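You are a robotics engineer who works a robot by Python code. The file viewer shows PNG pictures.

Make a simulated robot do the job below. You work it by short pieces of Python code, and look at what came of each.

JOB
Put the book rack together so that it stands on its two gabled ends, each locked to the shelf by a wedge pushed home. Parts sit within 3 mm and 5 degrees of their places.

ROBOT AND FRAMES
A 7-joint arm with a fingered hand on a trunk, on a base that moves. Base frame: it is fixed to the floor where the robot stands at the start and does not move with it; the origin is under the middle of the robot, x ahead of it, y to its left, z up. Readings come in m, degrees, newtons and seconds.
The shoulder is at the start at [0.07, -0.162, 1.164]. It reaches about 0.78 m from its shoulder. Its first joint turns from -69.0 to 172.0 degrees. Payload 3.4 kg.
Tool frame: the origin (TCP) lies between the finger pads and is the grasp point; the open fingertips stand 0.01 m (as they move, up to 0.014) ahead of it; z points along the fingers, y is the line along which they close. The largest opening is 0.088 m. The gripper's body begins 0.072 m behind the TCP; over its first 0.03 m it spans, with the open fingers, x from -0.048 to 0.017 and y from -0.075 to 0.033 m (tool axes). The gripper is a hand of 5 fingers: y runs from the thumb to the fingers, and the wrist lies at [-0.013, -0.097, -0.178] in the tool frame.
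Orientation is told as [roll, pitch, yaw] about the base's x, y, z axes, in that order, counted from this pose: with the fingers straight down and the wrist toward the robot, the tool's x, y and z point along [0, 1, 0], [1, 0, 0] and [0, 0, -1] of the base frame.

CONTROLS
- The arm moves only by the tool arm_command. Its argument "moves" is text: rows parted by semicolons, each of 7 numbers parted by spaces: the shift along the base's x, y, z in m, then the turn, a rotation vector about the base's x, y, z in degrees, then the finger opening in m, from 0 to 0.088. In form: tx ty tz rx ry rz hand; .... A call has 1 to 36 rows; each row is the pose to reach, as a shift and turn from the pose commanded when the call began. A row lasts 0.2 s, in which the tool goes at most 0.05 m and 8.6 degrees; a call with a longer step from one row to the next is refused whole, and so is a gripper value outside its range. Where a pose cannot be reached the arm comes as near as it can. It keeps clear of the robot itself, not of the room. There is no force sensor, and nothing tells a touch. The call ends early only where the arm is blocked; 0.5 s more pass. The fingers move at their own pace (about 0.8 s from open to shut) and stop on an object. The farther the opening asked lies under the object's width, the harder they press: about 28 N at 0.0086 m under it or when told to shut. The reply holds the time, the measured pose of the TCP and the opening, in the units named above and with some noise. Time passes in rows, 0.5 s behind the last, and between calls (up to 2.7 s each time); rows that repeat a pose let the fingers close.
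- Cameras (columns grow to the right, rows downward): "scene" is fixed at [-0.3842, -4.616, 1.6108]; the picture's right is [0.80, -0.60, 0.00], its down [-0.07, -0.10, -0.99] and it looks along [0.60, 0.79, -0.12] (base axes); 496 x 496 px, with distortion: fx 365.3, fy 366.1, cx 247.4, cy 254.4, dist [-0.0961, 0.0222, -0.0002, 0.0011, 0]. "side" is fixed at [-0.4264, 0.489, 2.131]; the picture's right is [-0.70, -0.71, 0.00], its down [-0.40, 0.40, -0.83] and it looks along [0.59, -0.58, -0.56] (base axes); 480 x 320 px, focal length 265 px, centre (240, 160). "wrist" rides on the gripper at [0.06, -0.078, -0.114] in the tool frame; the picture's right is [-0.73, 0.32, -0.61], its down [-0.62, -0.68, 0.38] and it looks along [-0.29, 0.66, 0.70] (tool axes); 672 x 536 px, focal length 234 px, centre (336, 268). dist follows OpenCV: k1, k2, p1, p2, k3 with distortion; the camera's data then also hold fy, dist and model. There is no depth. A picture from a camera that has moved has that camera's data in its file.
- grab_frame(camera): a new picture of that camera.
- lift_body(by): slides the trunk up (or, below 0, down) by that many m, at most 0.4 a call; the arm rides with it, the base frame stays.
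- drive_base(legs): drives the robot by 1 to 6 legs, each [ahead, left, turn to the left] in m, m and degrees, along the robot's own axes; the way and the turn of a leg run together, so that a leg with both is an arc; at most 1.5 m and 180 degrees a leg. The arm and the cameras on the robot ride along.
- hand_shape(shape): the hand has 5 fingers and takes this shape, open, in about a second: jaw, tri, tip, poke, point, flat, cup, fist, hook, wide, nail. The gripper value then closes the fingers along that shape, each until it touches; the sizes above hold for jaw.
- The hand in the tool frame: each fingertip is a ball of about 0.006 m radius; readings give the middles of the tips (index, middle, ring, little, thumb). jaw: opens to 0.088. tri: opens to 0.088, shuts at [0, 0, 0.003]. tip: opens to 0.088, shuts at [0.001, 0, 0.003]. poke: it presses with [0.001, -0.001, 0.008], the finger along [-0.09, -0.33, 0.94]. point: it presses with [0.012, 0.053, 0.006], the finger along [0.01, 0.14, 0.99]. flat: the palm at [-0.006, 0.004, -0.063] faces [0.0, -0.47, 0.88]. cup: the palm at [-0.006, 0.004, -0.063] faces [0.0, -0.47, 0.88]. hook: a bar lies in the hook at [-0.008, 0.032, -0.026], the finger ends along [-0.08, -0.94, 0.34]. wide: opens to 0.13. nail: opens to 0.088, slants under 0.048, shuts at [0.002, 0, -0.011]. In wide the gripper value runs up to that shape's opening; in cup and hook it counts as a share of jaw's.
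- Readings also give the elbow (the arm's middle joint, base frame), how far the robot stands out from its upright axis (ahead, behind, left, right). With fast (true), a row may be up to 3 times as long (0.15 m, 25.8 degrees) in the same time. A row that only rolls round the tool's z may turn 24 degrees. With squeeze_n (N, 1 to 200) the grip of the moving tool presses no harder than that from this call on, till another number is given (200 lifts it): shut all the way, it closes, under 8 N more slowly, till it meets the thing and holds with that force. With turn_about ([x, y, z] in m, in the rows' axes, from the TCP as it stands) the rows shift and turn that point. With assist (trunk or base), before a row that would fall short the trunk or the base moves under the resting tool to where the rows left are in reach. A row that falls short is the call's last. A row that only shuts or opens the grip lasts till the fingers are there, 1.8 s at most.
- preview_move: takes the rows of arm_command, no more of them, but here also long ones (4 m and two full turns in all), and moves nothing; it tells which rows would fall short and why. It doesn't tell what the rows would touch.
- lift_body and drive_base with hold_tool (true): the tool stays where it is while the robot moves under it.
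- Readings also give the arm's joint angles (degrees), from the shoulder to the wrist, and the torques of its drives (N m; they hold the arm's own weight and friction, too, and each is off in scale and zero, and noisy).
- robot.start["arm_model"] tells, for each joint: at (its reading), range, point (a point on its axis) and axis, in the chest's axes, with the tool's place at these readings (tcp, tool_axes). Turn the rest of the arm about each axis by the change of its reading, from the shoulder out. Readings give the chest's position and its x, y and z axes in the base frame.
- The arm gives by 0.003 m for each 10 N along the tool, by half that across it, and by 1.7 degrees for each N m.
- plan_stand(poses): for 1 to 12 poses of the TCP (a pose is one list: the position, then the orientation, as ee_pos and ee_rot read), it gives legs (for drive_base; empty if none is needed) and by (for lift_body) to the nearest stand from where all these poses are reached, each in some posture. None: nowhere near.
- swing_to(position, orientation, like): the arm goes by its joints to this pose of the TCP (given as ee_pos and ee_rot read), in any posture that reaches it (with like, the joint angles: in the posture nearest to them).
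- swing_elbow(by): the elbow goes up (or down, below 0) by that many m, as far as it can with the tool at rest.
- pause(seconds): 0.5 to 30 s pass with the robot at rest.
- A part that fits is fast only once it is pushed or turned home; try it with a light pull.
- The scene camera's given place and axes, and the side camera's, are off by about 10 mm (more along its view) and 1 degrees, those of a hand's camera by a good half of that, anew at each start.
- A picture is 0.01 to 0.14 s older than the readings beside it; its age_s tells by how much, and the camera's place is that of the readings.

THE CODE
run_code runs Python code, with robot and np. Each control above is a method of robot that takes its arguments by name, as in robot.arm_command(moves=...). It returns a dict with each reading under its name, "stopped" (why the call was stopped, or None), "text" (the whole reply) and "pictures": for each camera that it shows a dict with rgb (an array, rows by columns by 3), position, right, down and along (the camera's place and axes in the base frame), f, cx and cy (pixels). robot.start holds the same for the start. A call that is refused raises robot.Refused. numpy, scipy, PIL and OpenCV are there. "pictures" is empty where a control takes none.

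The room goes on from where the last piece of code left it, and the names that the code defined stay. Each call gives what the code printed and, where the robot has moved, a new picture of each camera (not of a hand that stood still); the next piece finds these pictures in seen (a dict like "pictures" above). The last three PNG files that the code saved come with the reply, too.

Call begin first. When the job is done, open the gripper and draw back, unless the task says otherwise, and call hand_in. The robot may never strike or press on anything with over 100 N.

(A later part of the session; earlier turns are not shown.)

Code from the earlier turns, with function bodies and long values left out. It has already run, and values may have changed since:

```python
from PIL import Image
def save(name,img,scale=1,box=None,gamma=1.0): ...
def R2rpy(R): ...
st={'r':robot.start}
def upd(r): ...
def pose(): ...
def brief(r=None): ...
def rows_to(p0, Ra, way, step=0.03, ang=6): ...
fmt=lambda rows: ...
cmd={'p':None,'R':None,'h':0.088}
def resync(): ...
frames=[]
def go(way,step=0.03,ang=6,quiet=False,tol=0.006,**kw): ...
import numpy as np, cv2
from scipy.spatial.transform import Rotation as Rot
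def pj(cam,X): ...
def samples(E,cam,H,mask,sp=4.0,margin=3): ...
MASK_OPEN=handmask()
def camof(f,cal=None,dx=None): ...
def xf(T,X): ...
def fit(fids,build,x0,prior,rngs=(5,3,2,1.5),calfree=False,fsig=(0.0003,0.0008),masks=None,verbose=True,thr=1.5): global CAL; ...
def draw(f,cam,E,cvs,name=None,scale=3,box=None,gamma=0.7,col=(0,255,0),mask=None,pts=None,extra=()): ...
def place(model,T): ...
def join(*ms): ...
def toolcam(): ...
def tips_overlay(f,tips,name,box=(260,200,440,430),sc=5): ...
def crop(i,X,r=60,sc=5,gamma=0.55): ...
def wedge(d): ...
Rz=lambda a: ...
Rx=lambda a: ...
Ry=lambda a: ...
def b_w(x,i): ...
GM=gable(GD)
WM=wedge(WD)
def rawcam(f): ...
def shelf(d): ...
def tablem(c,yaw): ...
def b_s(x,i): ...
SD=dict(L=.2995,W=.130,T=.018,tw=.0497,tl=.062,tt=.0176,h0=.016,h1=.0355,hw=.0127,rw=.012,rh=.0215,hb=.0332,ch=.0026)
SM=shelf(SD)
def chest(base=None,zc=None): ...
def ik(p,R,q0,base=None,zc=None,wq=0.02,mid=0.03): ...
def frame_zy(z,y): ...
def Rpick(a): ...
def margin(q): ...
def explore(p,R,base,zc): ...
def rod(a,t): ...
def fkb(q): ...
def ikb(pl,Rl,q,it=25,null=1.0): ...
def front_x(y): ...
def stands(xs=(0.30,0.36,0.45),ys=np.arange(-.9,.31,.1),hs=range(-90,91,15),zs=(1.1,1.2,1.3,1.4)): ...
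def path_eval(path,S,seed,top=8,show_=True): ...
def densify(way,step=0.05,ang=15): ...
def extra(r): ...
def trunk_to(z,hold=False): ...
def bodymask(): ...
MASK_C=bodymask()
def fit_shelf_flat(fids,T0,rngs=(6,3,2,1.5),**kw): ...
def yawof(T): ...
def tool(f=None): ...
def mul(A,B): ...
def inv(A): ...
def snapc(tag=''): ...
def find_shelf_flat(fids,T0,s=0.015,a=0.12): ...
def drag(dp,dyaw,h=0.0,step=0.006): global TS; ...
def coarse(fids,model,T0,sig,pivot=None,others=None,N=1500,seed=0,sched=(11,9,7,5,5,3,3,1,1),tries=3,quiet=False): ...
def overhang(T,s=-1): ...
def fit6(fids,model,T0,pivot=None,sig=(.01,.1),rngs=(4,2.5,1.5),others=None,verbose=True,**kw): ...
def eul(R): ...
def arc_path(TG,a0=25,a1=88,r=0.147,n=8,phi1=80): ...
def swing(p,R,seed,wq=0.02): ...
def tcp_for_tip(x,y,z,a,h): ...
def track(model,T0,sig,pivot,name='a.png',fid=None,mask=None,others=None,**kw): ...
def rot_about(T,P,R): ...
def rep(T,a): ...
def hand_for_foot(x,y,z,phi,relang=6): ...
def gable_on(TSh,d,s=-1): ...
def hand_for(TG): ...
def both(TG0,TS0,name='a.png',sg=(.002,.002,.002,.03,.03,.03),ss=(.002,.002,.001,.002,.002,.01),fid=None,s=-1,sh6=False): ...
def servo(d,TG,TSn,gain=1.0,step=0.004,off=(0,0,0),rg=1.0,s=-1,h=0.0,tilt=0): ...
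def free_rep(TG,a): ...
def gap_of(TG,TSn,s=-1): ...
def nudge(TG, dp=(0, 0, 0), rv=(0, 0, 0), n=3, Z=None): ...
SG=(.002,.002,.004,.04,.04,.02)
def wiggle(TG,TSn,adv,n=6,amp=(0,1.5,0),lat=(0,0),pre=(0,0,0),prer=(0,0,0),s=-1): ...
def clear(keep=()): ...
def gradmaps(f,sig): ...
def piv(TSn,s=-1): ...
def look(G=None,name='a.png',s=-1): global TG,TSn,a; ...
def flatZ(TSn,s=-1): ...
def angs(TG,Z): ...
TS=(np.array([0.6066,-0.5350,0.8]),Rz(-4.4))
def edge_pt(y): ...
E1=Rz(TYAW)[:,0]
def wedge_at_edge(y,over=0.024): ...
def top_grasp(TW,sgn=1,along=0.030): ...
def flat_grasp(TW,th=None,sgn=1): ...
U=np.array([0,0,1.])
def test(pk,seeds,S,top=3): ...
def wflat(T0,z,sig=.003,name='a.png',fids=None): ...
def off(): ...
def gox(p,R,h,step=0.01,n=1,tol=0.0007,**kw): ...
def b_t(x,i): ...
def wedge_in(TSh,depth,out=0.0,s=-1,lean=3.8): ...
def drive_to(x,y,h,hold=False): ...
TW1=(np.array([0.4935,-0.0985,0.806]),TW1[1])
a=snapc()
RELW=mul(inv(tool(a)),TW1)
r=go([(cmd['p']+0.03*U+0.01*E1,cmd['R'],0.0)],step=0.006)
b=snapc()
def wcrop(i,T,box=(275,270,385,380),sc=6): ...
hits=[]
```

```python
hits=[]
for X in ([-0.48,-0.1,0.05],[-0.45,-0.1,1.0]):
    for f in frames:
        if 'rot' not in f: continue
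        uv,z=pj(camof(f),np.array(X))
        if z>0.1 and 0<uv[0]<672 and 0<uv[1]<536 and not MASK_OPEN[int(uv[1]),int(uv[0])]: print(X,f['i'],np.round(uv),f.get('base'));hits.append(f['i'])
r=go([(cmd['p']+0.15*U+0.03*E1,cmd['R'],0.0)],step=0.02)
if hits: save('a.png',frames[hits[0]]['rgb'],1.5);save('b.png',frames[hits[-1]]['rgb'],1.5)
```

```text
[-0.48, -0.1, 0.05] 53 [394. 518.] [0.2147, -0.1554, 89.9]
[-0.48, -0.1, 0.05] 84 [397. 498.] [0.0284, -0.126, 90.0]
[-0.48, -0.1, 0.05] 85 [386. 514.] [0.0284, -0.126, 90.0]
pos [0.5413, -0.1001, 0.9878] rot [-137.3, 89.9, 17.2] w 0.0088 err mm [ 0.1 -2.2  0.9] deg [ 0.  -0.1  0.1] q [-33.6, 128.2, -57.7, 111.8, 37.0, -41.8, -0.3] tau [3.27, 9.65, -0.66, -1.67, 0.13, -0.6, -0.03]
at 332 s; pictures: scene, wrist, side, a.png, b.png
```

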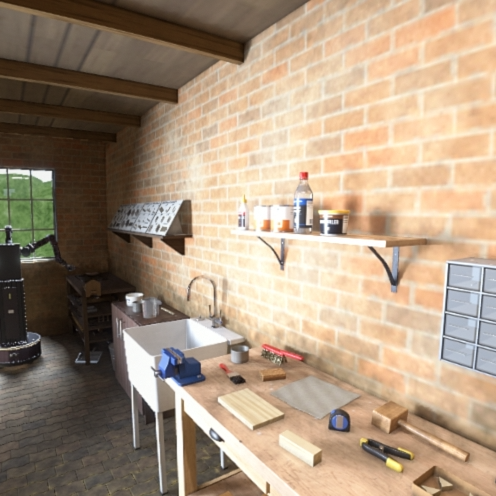

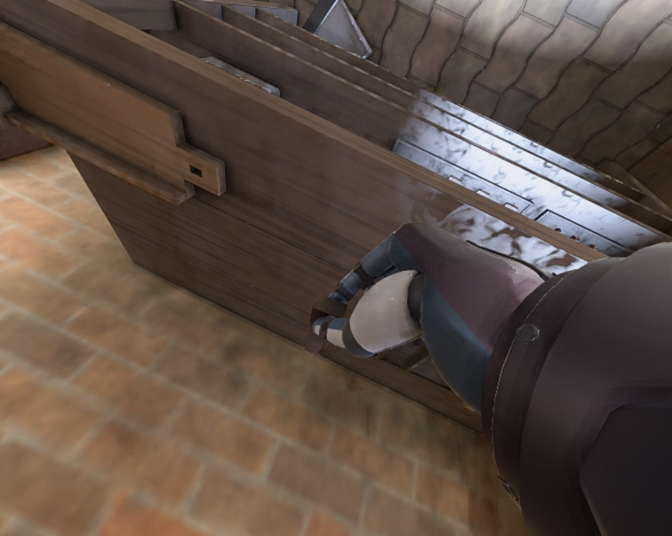

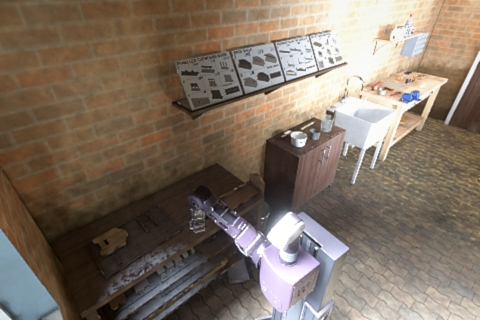

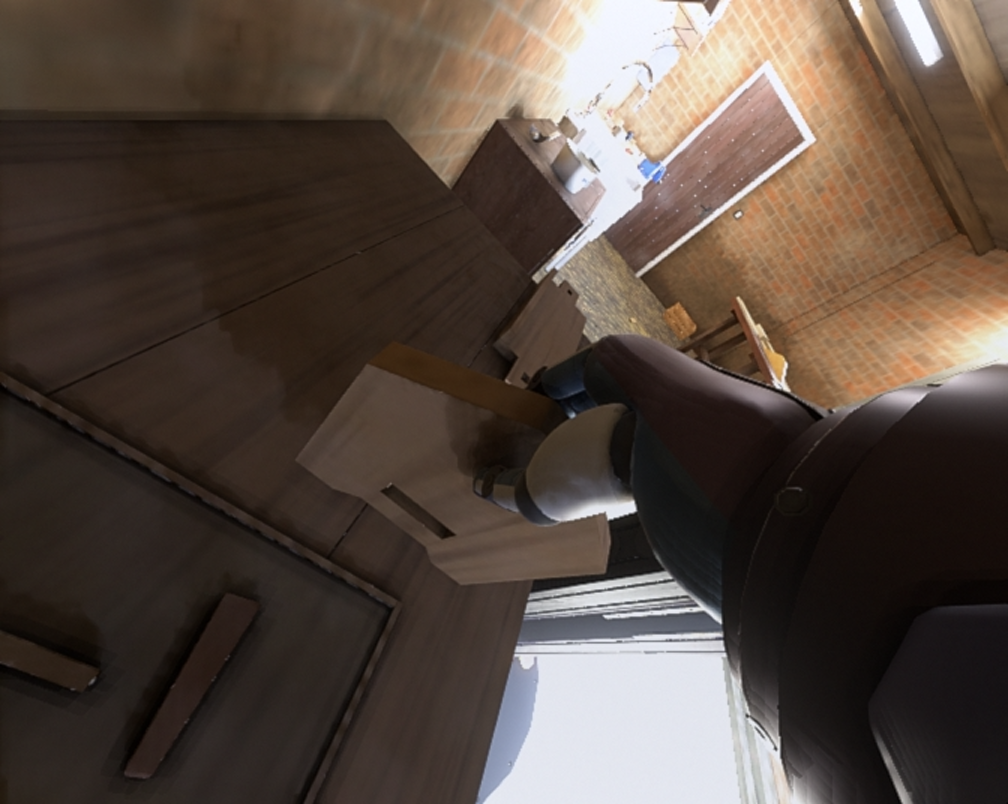

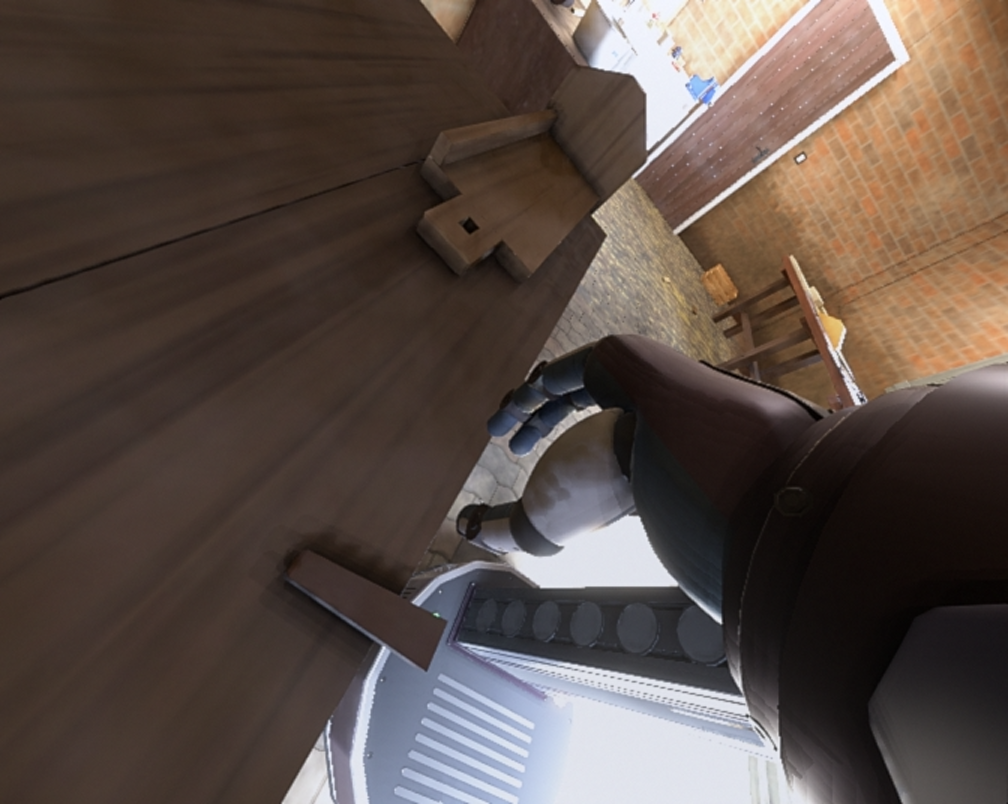

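```python
trunk_to(1.35)
drive_to(-0.02,-0.25,81)
Hs=[mul(wedge_in(TS,d),inv(RELW)) for d in(-0.08,0,0.04)]
r=upd(robot.drive_base(legs=[[0,0,-51]]));resync();brief();extra(r)
ids=[snapc()]
drive_to(-0.02,-0.58,30)
ids.append(snapc())
swing(Hs[0][0]+[0,-0.05,0.10],Hs[0][1],[4,85,-29,95,58,-22,66])
ids.append(snapc())
r=go([(Hs[0][0]+[0,-0.03,0.03],Hs[0][1],0.0)]);ids.append(snapc());print(r['fingertips'])
Image.fromarray(np.vstack([np.hstack([wcrop(i,mul(tool(i),RELW)) for i in ids[k:k+2]]) for k in(0,2)])).save('a.png')
```

```text
t 334.3 pos [0.5412, -0.0995, 1.1337] rot [-166.5, 89.8, -12.2] w 0.0086 stopped None 
  q [-34.0, 128.6, -57.5, 111.9, 37.2, -41.7, 0.0] tau [4.33, 10.07, -1.4, -1.4, -0.03, -0.56, 0.05] elbow [0.304, 0.0112, 1.4821] base [-0.1349, -0.102, 81.3]
t 336.0 pos [0.6533, -0.2421, 1.1348] rot [163.8, 89.7, -41.6] w 0.0084 stopped None 
  q [-33.9, 128.2, -57.9, 111.2, 36.8, -41.1, -0.1] tau [3.66, 9.23, -1.31, -1.9, 0.08, -0.55, -0.05] elbow [0.4193, -0.14, 1.4843] base [-0.0231, -0.2502, 81.3]
t 338.8 pos [0.4066, -0.7738, 1.133] rot [166.5, 89.9, -90.2] w 0.0093 stopped None 
  q [-34.0, 128.1, -57.8, 111.1, 36.9, -41.0, -0.2] tau [3.39, 9.99, -0.94, -2.0, 0.11, -0.56, -0.03] elbow [0.3393, -0.5246, 1.4838] base [-0.0234, -0.2527, 30.4]
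t 341.8 pos [0.4064, -1.1018, 1.1345] rot [166.7, 89.7, -90.4] w 0.0083 stopped None 
  q [-34.0, 128.1, -57.8, 111.1, 36.9, -41.0, -0.2] tau [4.2, 10.14, -1.01, -1.79, 0.03, -0.58, 0.01] elbow [0.344, -0.8531, 1.4844] base [-0.0167, -0.5798, 29.7]
ik [ -5.  98. -33.  96.  72.  -7.  68.] [0.] elbow [ 0.2982 -0.9399  1.3742]
Traceback (most recent call last):
  File "code77", line 9, in <module>
    swing(Hs[0][0]+[0,-0.05,0.10],Hs[0][1],[4,85,-29,95,58,-22,66])
    ~~~~~^^^^^^^^^^^^^^^^^^^^^^^^^^^^^^^^^^^^^^^^^^^^^^^^^^^^^^^^^^
  File "code36", line 8, in swing
    r=upd(robot.swing_to(position=[float(v) for v in p],orientation=[float(v) for v in R2rpy(R)],like=[float(v) for v in q[0]]));resync();brief();extra(r)
          ~~~~~~~~~~~~~~^^^^^^^^^^^^^^^^^^^^^^^^^^^^^^^^^^^^^^^^^^^^^^^^^^^^^^^^^^^^^^^^^^^^^^^^^^^^^^^^^^^^^^^^^^^^^^^^^^^^^^^
Refused: it found no way there; nothing moved
at 342 s; pictures: scene, wrist, side
```

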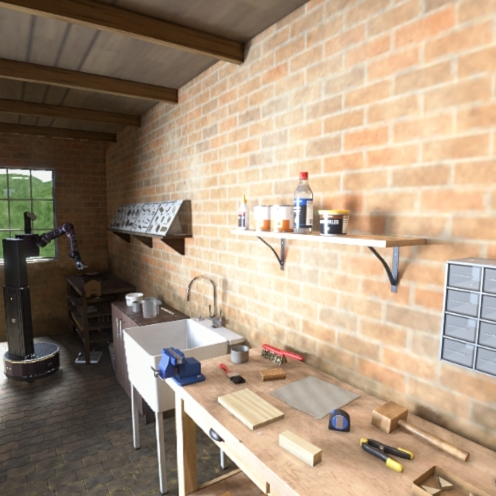

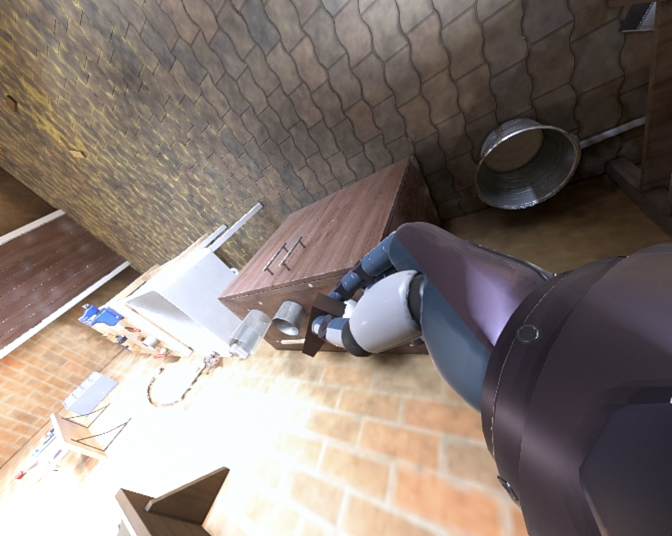

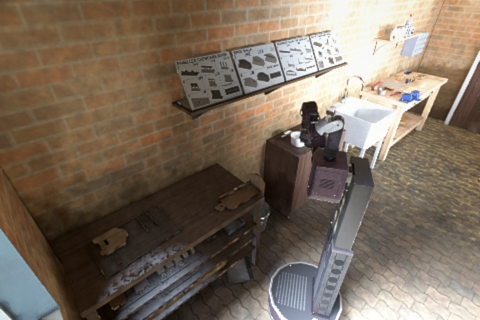

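```python
def check(way):
    r=st['r'];b=r['robot x, y, heading'];S=np.array([[b[0],b[1],b[2],r['chest position'][2]]])
    sc,Qs=path_eval(densify([(cmd['p'],cmd['R'])]+[w[:2] for w in way]),S,r['joint angles'],1);print(np.round(Qs[::max(1,len(Qs)//6),0]))
    rows=rows_to(cmd['p'],cmd['R'],way,0.05,8)
    if len(rows)<=36: print(robot.preview_move(moves=fmt(rows))['text'].split('\n')[0])
way=[(Hs[0][0]+[-0.02,-0.08,0.10],Hs[0][1],0.0)]
print(np.degrees(Rot.from_matrix(Hs[0][1]@cmd['R'].T).magnitude()))
check(way)
```

```text
149.403514052818
[-0.02 -0.58 29.7   1.35] margin 26 elbow z 1.39 [-13. 121. -63. 111.  40. -52. -17.] [ 13. 101. -55.  97. 115.  -2.  25.]
[[-13. 121. -63. 111.  40. -52. -17.]
 [-11. 121. -56. 108.  59. -49. -23.]
 [ -8. 120. -51. 104.  75. -48. -27.]
 [ -6. 118. -46.  99.  89. -49. -29.]
 [ -3. 115. -43.  94.  99. -49. -28.]
 [  0. 112. -42.  91. 107. -48. -24.]
 [  5. 109. -44.  89. 113. -45. -19.]
 [ 12. 107. -48.  89. 117. -39. -12.]
 [ 18. 105. -54.  91. 120. -30.  -4.]
 [ 23. 103. -60.  94. 121. -19.   6.]
 [ 13. 101. -55.  97. 115.  -2.  25.]]
every row is in reach
at 342 s; pictures: scene, wrist, side
```

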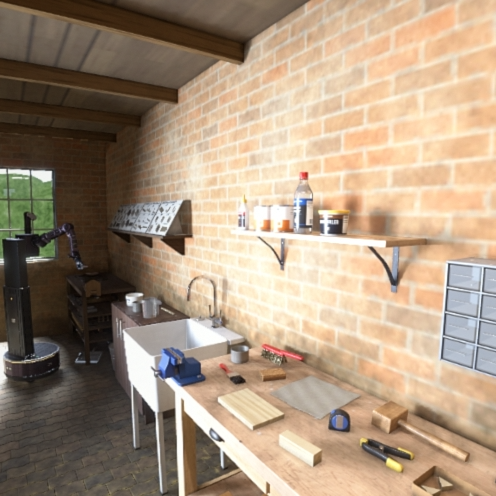

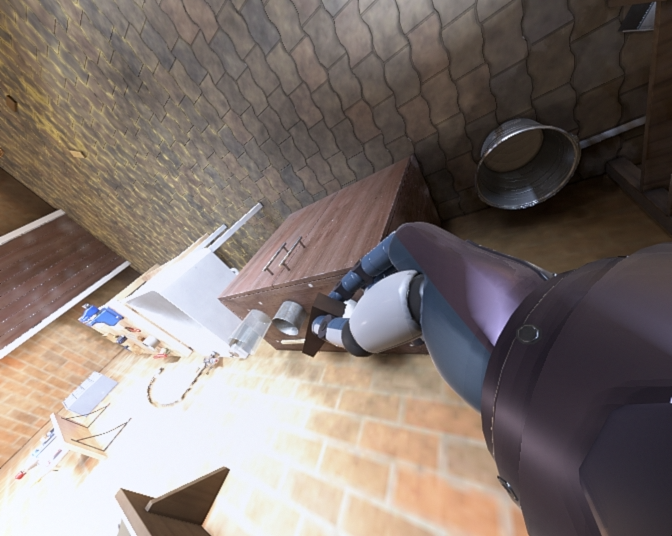

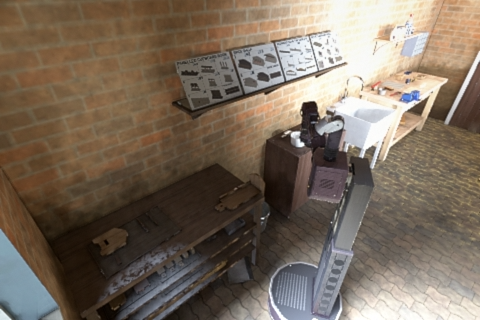

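```python
dn=densify([(cmd['p'],cmd['R']),way[0][:2]],0.5,50)
ids=[snapc()]
for p_,R_ in dn[1:]:
    r=go([(p_,R_,0.0)]);ids.append(snapc());print(r['fingertips'][0],r['fingertips'][4])
    if r['bad']:break
Image.fromarray(np.vstack([np.hstack([wcrop(i,mul(tool(i),RELW)) for i in ids[k:k+2]]) for k in(0,2)])).save('a.png')
```

```text
pos [0.461, -1.0044, 1.1103] rot [-21.9, 53.9, 46.3] w 0.0083 err mm [-0.7 -4.8 -1. ] deg [ 0.3 -0.3  0.3] q [-23.7, 128.2, -45.5, 96.8, 110.1, -31.2, -35.3] tau [5.11, 10.64, 0.92, -2.57, -0.11, -0.06, 0.03]
[0.0022, 0.0092, 0.0033] [0.0007, -0.0101, 0.002]
pos [0.5169, -0.8996, 1.089] rot [-0.6, 22.0, 24.9] w 0.0083 err mm [-0.1 -2.1  0.8] deg [ 0.  -0.1  0.1] q [-7.7, 115.1, -41.3, 88.9, 134.3, -32.8, -25.5] tau [4.74, 12.37, 3.09, -2.58, 0.2, 0.1, 0.0]
[0.0022, 0.0092, 0.0033] [0.0007, -0.0101, 0.002]
pos [0.5711, -0.7978, 1.0649] rot [28.5, 0.1, -4.4] w 0.0083 err mm [-1.2 -2.5 -0.1] deg [-0.2  0.  -0.1] q [8.5, 102.3, -51.8, 97.1, 140.2, -1.6, 0.8] tau [4.47, 12.69, 4.12, -0.91, 0.07, 0.38, 0.05]
[0.0022, 0.0092, 0.0033] [0.0007, -0.0101, 0.002]
at 350 s; pictures: scene, wrist, side, a.png
```

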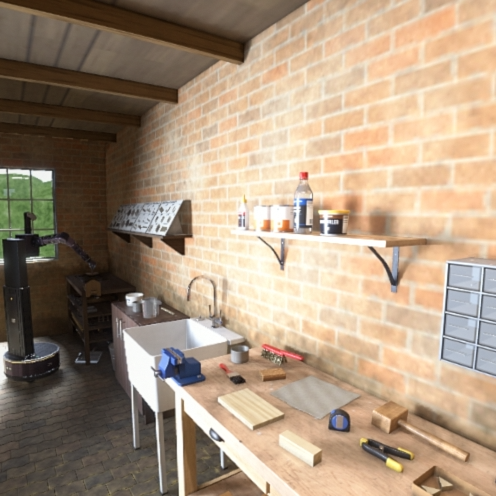

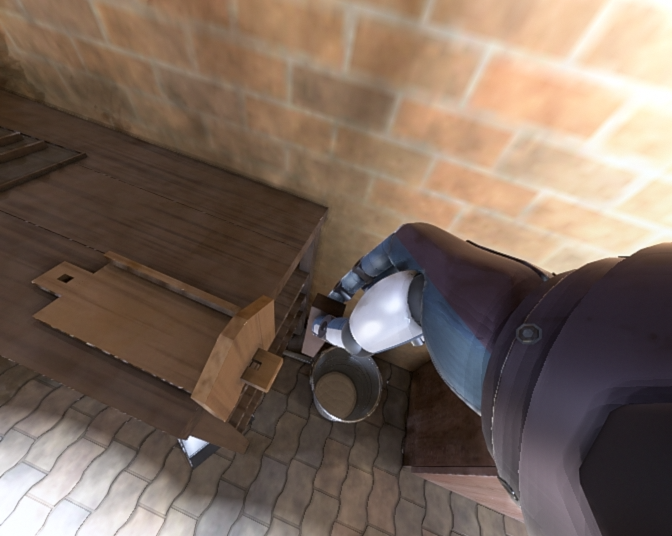

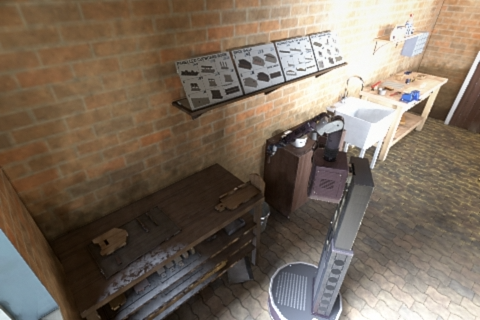

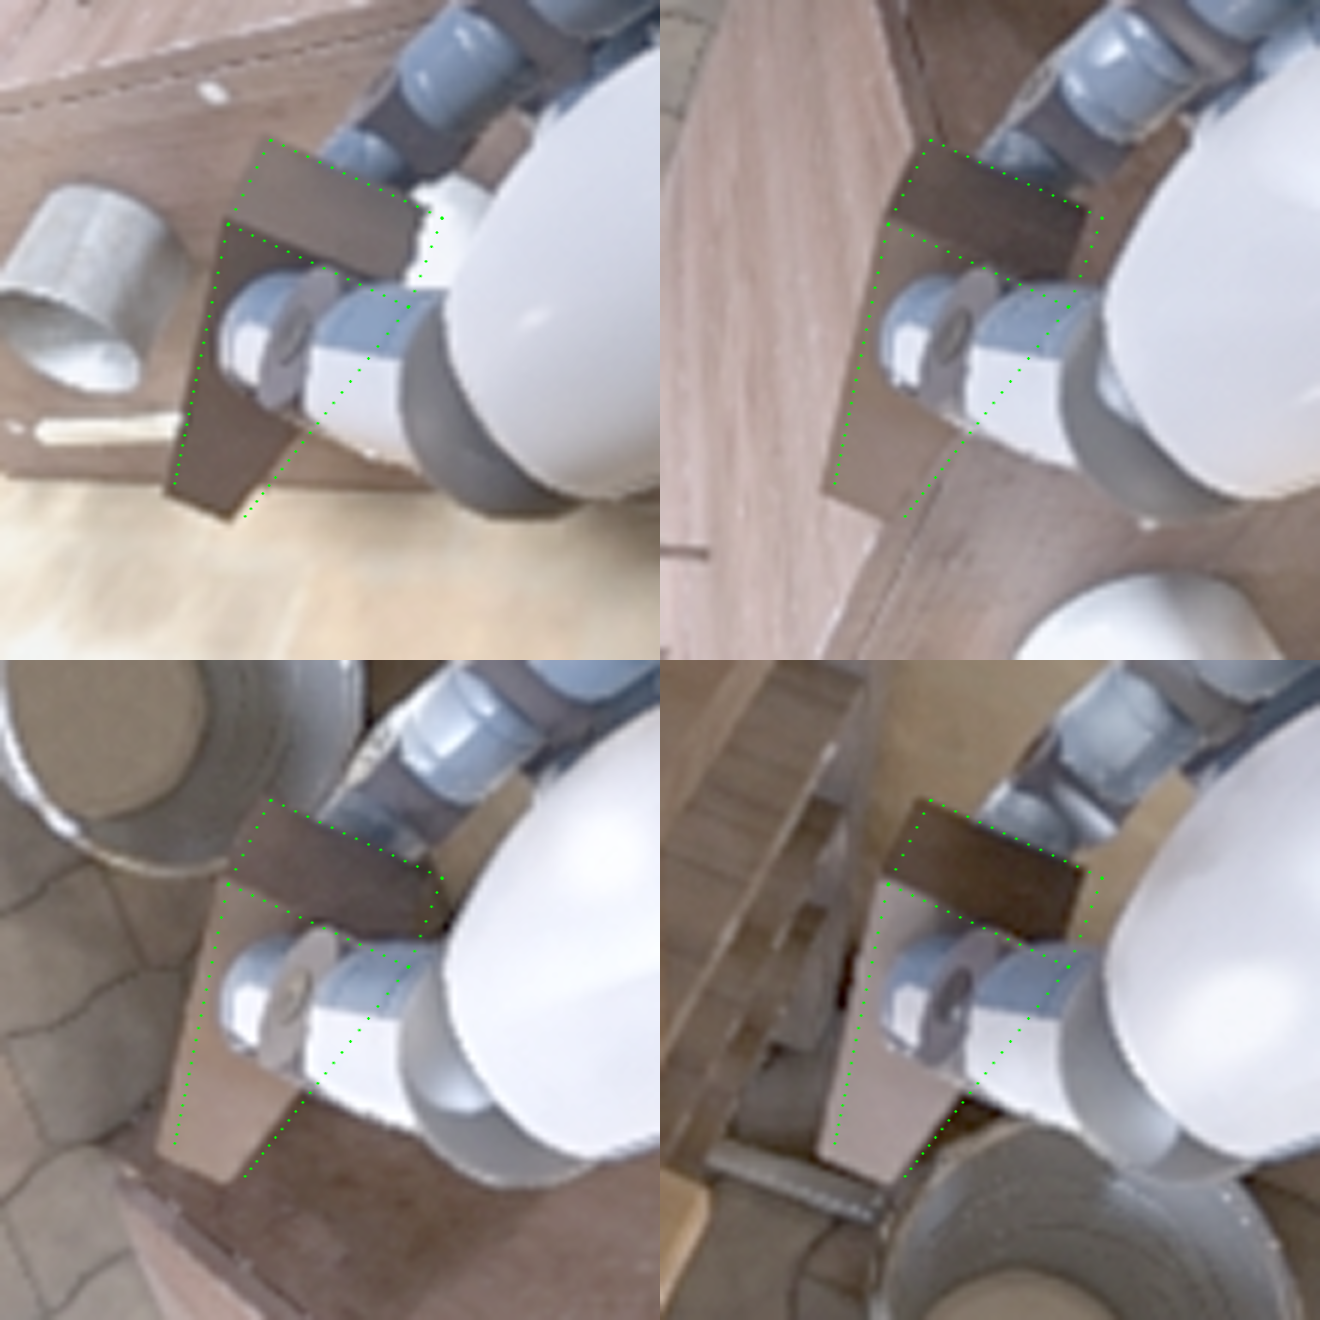

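```python
def tipmask():
    m=np.zeros((536,672),np.uint8)
    th=np.array([(216,330),(236,275),(300,260),(335,266),(352,285),(445,285),(478,170),(560,90),(660,40),(660,520),(600,505),(500,522),(420,474),(370,458),(278,414),(228,386)])/6+[275,270]
    cv2.fillPoly(m,[np.round(th).astype(np.int32)],1)
    cv2.fillPoly(m,[np.array([(360,280),(355,255),(400,220),(425,220),(470,237),(555,270),(620,250),(672,238),(672,536),(520,536),(495,490),(478,440),(478,415),(440,380),(420,348),(375,355)])],1)
    return cv2.dilate(m,np.ones((3,3)))>0
MASK_T=tipmask()
MASK_T2=MASK_T.copy();_m=np.zeros((536,672),np.uint8);cv2.fillPoly(_m,[np.array([(326,296),(345,270),(365,250),(375,280),(350,305),(345,318),(312,308),(318,292)])],1);MASK_T2|=_m>0
_E=WM[0];_x=[[[-.0056,.073,z],[.0056,.073,z]] for z in(-.006,.006)]
WM2=(np.concatenate([_E[:8],np.array(_x)]),WM[1])
def fit_inhand(ids,R0_,sig=(.0015,.0015,.001,.05,.05,.06),rngs=(4,3,2,1.5)):
    pv=np.array([0,.01,0])
    def toR(v): R=Rot.from_rotvec(v[3:]).as_matrix();return mul(R0_,(v[:3]+pv-R@pv,R))
    def b(x,i): return place(WM2,mul(tool(i),toR(x)))
    global samples
    _s=samples;samples=lambda E,cam,H,mask,sp=2.0,margin=2:_s(E,cam,H,mask,2.0,2)
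    try: Fr=fit(ids,b,np.zeros(6),sig,rngs=rngs,fsig=None,masks={i:MASK_T for i in ids})
    finally: samples=_s
    print('  d',np.round(Fr['x'][:3]*1000,2),np.round(np.degrees(Fr['x'][3:]),2),'sd',np.round(Fr['sd'][:3]*1000,2),np.round(np.degrees(Fr['sd'][3:]),2))
    Rn=toR(Fr['x']);print('  tip in tool',np.round(xf(Rn,np.array([0,.075,0]))*1000,2),'fingertips in wedge',np.round(xf(inv(Rn),np.array(st['r']['fingertips']))[[0,4]]*1000,1).tolist())
    return Rn
RELW0=RELW
RELW=fit_inhand(ids[2:],RELW0)
Hs=[mul(wedge_in(TS,d,out=0.004),inv(RELW)) for d in(-0.08,-0.025)]
r=go([(Hs[0][0]+[0,-0.03,0],Hs[0][1],0.0)]);a=snapc();frames[a]['mask']=MASK_C|MASK_T2
TSn=TS;TG,TSn,a=both(gable_on(TS,0),TS,fid=a,sg=(.001,.001,.001,.02,.02,.01))
m=join(place(GM,TG),place(SM,TSn),place(WM2,mul(tool(a),RELW)));draw(frames[a],camof(frames[a]),m[0],m[1],'a.png',box=(170,260,370,460),scale=6);
```

```text
fit n [75, 76] mad px [0.14, 0.13]
  d [ 1.51  0.35 -0.23] [ 2.31 -0.86 -0.22] sd [0.09 0.7  0.42] [0.23 0.84 0.18]
  tip in tool [-24.27  -1.86  63.96] fingertips in wedge [[-1.4, 8.5, -8.5], [-3.0, 8.6, 10.8]]
pos [0.5914, -0.7523, 0.9645] rot [28.3, -2.0, -5.5] w 0.0083 err mm [-0.1 -1.5 -0.7] deg [-0.2  0.1 -0.1] q [22.1, 80.8, -63.6, 85.6, 8.2, -7.3, 121.0] tau [4.6, 11.48, 4.7, 0.44, 0.01, -0.02, 0.0]
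fit px 0.13/0.13 n 163/341 | mortise off: across -0.36 up -1.69 gap -0.66 mm | tilt(top inward+) 0.17 yaw -0.02 roll -0.01 | shelf [ 0.6063 -0.5348  0.8011] [ 0.01 -0.03 -4.46] sd [0.14 0.46 0.16] [0.15 0.2  0.45]
at 352 s; pictures: scene, wrist, side, a.png
```

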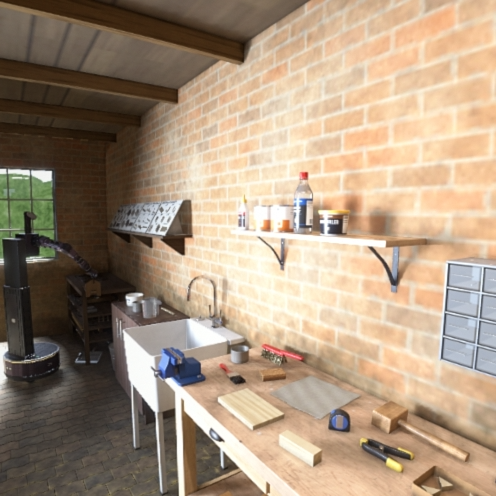

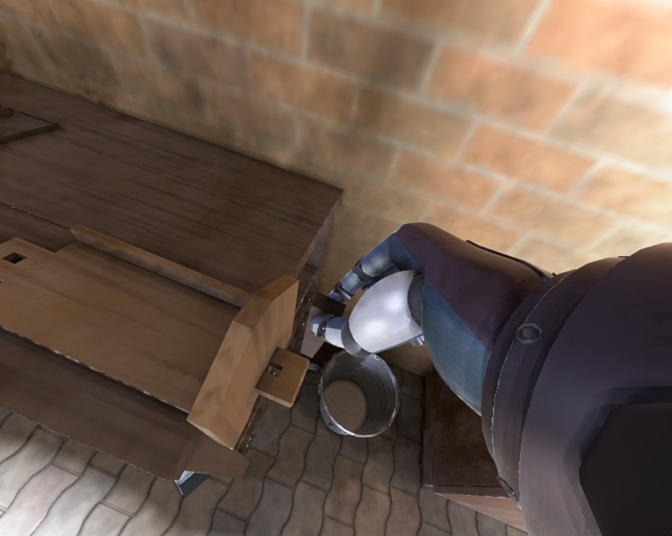

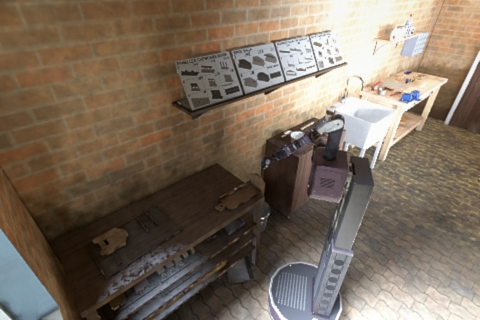

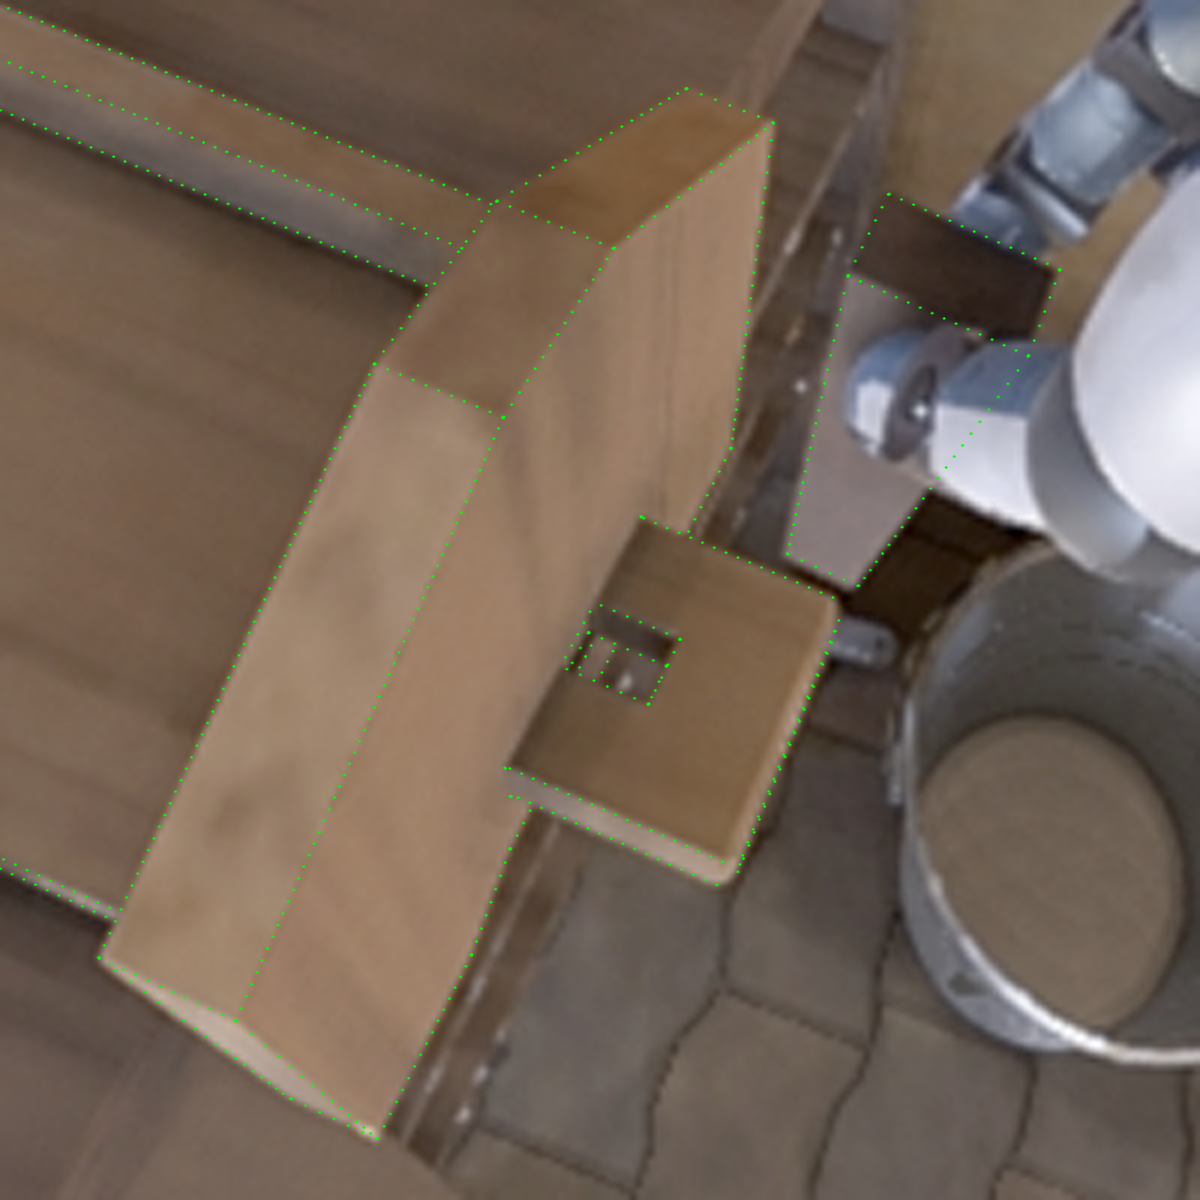

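```python
print(brief() if 'brief' in globals() else '')
```

```text
t 352.0 pos [0.5914, -0.7523, 0.9645] rot [28.3, -2.0, -5.5] w 0.0083 stopped None 
  q [22.1, 80.8, -63.6, 85.6, 8.2, -7.3, 121.0] tau [4.6, 11.48, 4.7, 0.44, 0.01, -0.02, 0.0] elbow [0.3044, -0.9231, 1.2908] base [-0.0167, -0.5798, 29.7]
None
at 352 s; pictures: none, as the robot has not moved
```

```python
print(SD, SG, RELW[0], eul(RELW[1]))
print(TS[0],eul(TS[1]),TSn[0],eul(TSn[1]),TG[0],eul(TG[1]))
i=snapc();Image.fromarray(frames[i]['rgb']).resize((1344,1072),Image.BICUBIC).save('a.png')
s=robot.grab_frame(camera='side')['pictures']['side'];Image.fromarray(s['rgb']).resize((1440,960),Image.BICUBIC).save('b.png')
```

```text
{'L': 0.2995, 'W': 0.13, 'T': 0.018, 'tw': 0.0497, 'tl': 0.062, 'tt': 0.0176, 'h0': 0.016, 'h1': 0.0355, 'hw': 0.0127, 'rw': 0.012, 'rh': 0.0215, 'hb': 0.0332, 'ch': 0.0026} (0.002, 0.002, 0.004, 0.04, 0.04, 0.02) [ 0.007   0.001  -0.0041] [ 92.57 -24.65  -0.9 ]
[ 0.6066 -0.535   0.8   ] [ 0.   0.  -4.4] [ 0.6063 -0.5348  0.8011] [ 0.01 -0.03 -4.46] [ 0.5944 -0.6926  0.7544] [ 90.17   0.04 175.52]
at 352 s; pictures: a.png, b.png
```

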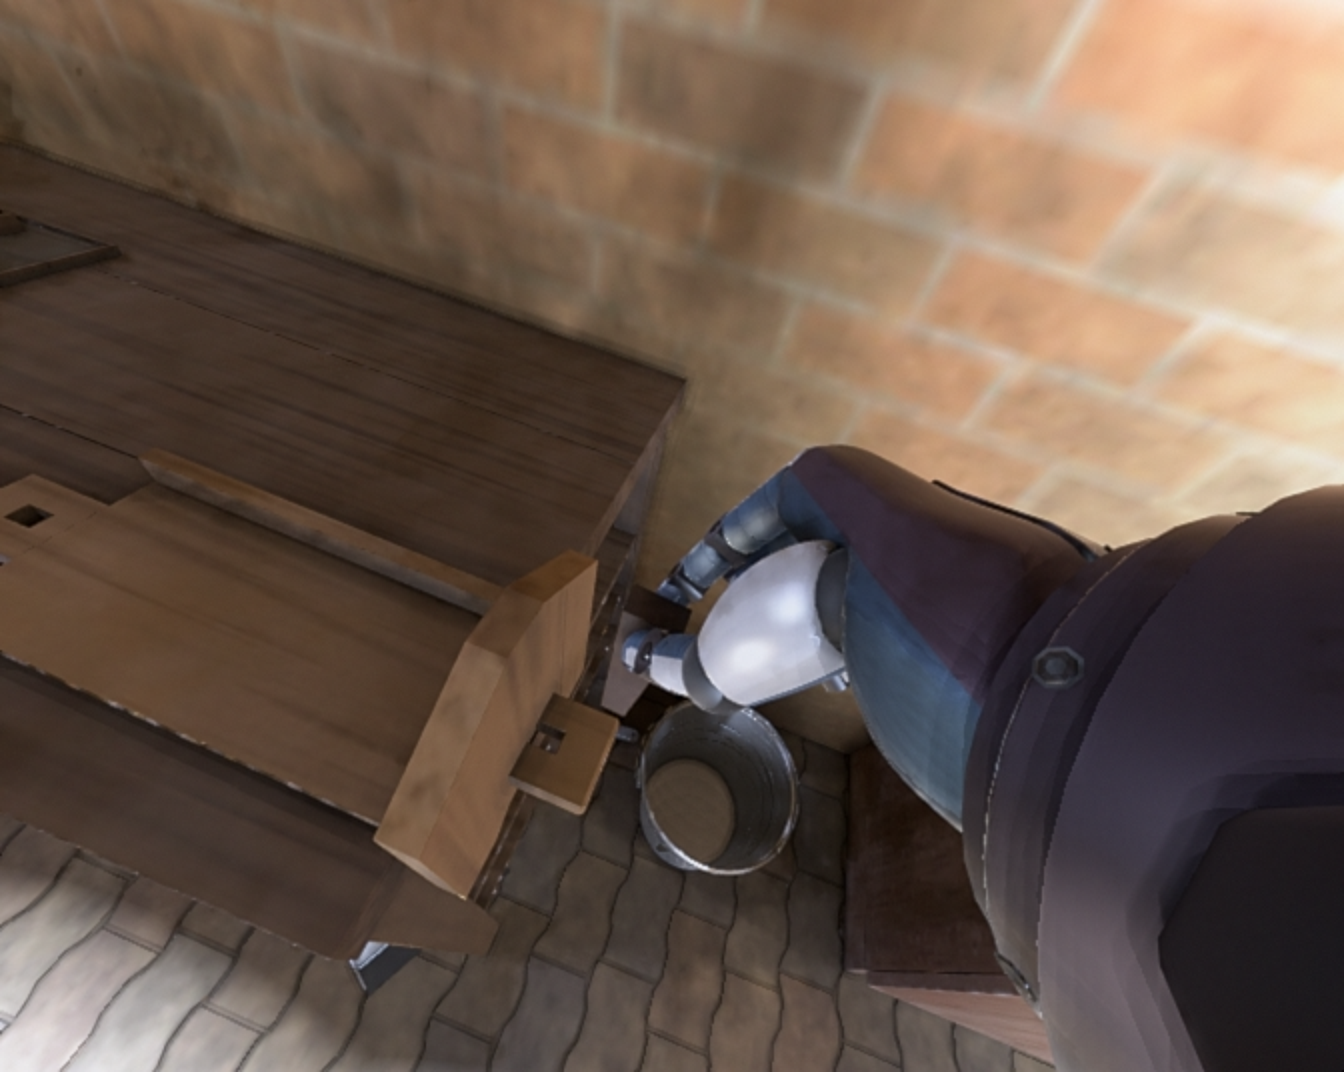

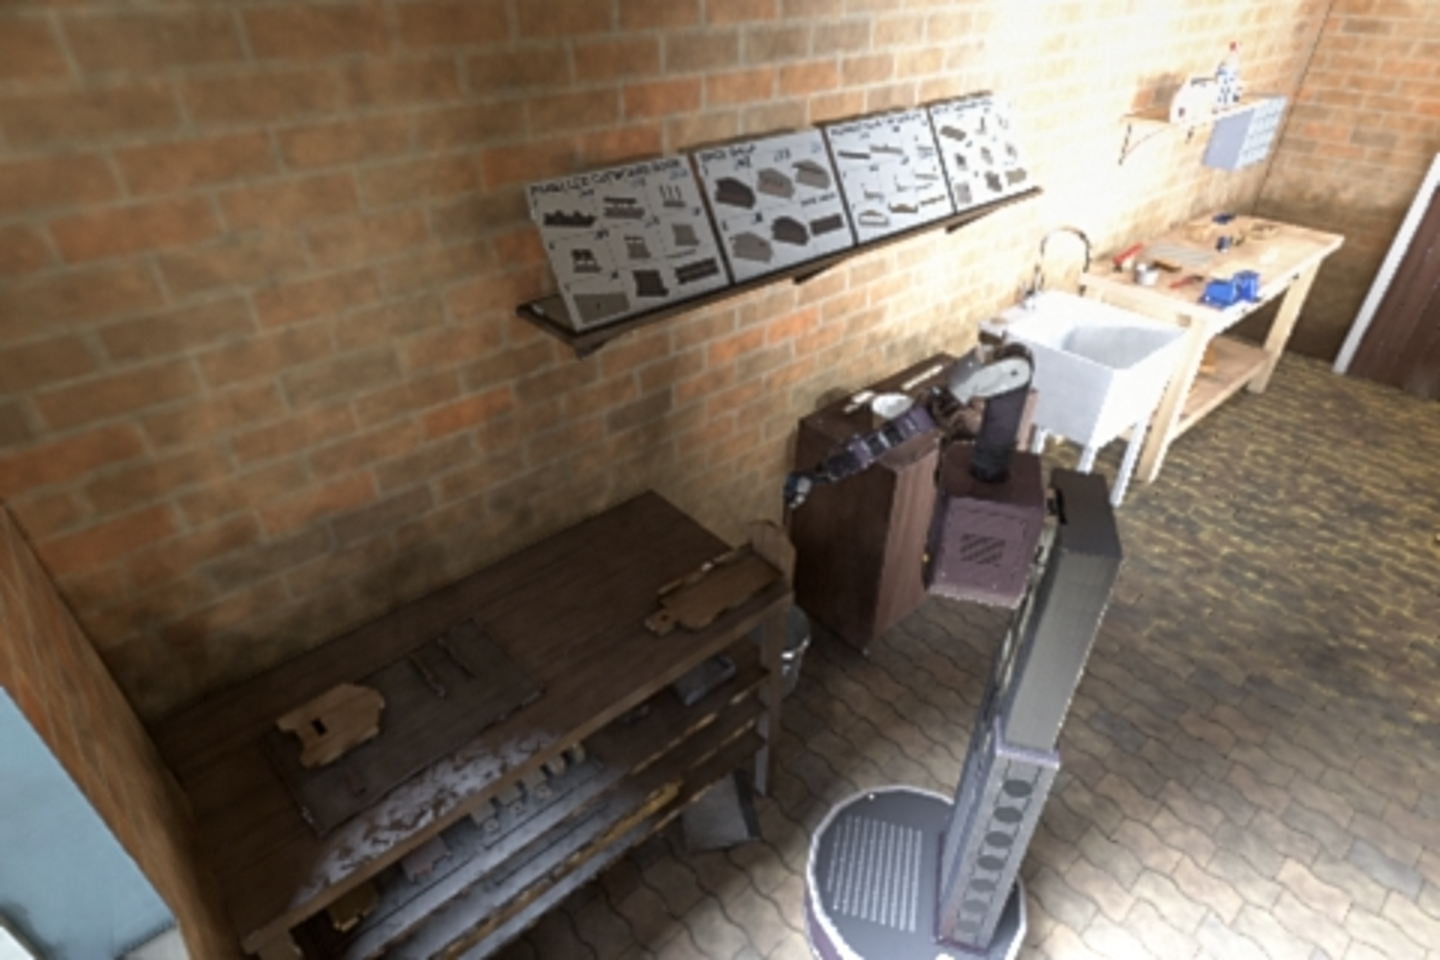

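```python
Hh=mul(wedge_in(TS,-0.015,out=0.003),inv(RELW));print(Hh[0],R2rpy(Hh[1]))
He=mul(wedge_in(TS,0.03,out=0.001),inv(RELW))
check([(Hh[0]+[0,-0.015,0.02],Hh[1],0),(Hh[0],Hh[1],0),(He[0],He[1],0)])
r=go([(Hh[0]+[0,-0.015,0.02],Hh[1],0),(Hh[0],Hh[1],0,2)],step=0.012)
def wlook(name='a.png',s=-1,refit=True,box=(200,250,400,420),sc=6):
    global TG,TSn,a,RELW,TWn
    a=snapc();frames[a]['mask']=MASK_C|MASK_T2
    TG,TSn,a=both(TG,TSn,None,sg=(.001,.001,.001,.01,.01,.01),ss=(.001,.001,.001,.002,.002,.01),fid=a,s=s)
    if refit: RELW=fit_inhand([a],RELW,sig=(.0007,.0007,.0005,.02,.02,.03),rngs=(2.5,1.5))
    TWn=mul(tool(a),RELW);L=mul(inv(TSn),TWn)
    c=xf(L,np.array([[.0055,.075,0],[-.0055,.075,0]]))
    print('tip corners: across %.2f | from shoulder %.2f..%.2f (gable face 18, hole end 35.5) | depth %.2f'%(c[:,0].mean()*1000,(s*c[0,1]-SD['L']/2)*1000,(s*c[1,1]-SD['L']/2)*1000,(.0178-c[:,2].mean())*1000),'rot err',np.round(np.degrees(Rot.from_matrix(TSn[1].T@TWn[1]@wedge_in(TSn,0,s=s)[1].T@TSn[1]).as_rotvec()),2))
    m=join(place(GM,TG),place(SM,TSn),place(WM,TWn))
    A=draw(frames[a],camof(frames[a]),m[0],m[1],None,box=box,scale=sc,gamma=0.55)
    B=draw(frames[a],camof(frames[a]),m[0][:1],m[1],None,box=box,scale=sc,gamma=0.55)
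    Image.fromarray(A).save(name);Image.fromarray(B).save('b.png')
wlook()
```

```text
[ 0.5916 -0.7198  0.9002] [28.4895 -2.1325 -5.3581]
[-0.02 -0.58 29.7   1.35] margin 48 elbow z 1.18 [ 17.  80. -57.  86.  14.  -7. 114.] [ 15.  58. -52.  63.   8.  -3. 106.]
[[ 17.  80. -57.  86.  14.  -7. 114.]
 [ 15.  71. -54.  79.  10.  -7. 112.]
 [ 15.  67. -53.  76.  10.  -8. 109.]
 [ 15.  58. -52.  63.   8.  -3. 106.]]
every row is in reach
pos [0.5916, -0.7241, 0.9004] rot [28.1, -2.0, -5.5] w 0.0083 err mm [ 0.  -4.3  0.2] deg [-0.4  0.2 -0.2] q [17.4, 68.2, -57.6, 75.8, 2.5, -7.9, 119.1] tau [5.28, 10.83, 4.34, 0.93, -0.1, 0.18, 0.05]
fit px 0.11/0.08 n 174/339 | mortise off: across -0.44 up -1.82 gap -0.27 mm | tilt(top inward+) 0.05 yaw -0.03 roll -0.10 | shelf [ 0.6065 -0.5354  0.8   ] [-0.12  0.01 -4.49] sd [0.11 0.27 0.13] [0.12 0.32 0.33]
fit n [76] mad px [0.19]
  d [ 0.13  0.18 -0.1 ] [-0.04  0.38 -0.08] sd [0.11 0.48 0.32] [0.26 0.83 0.23]
  tip in tool [-24.14  -1.72  64.22] fingertips in wedge [[-1.5, 8.3, -8.4], [-2.1, 8.2, 10.5]]
tip corners: across 0.31 | from shoulder 24.62..35.60 (gable face 18, hole end 35.5) | depth -13.59 rot err [-0.12  0.09 -0.45]
at 355 s; pictures: scene, wrist, side, a.png, b.png
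```

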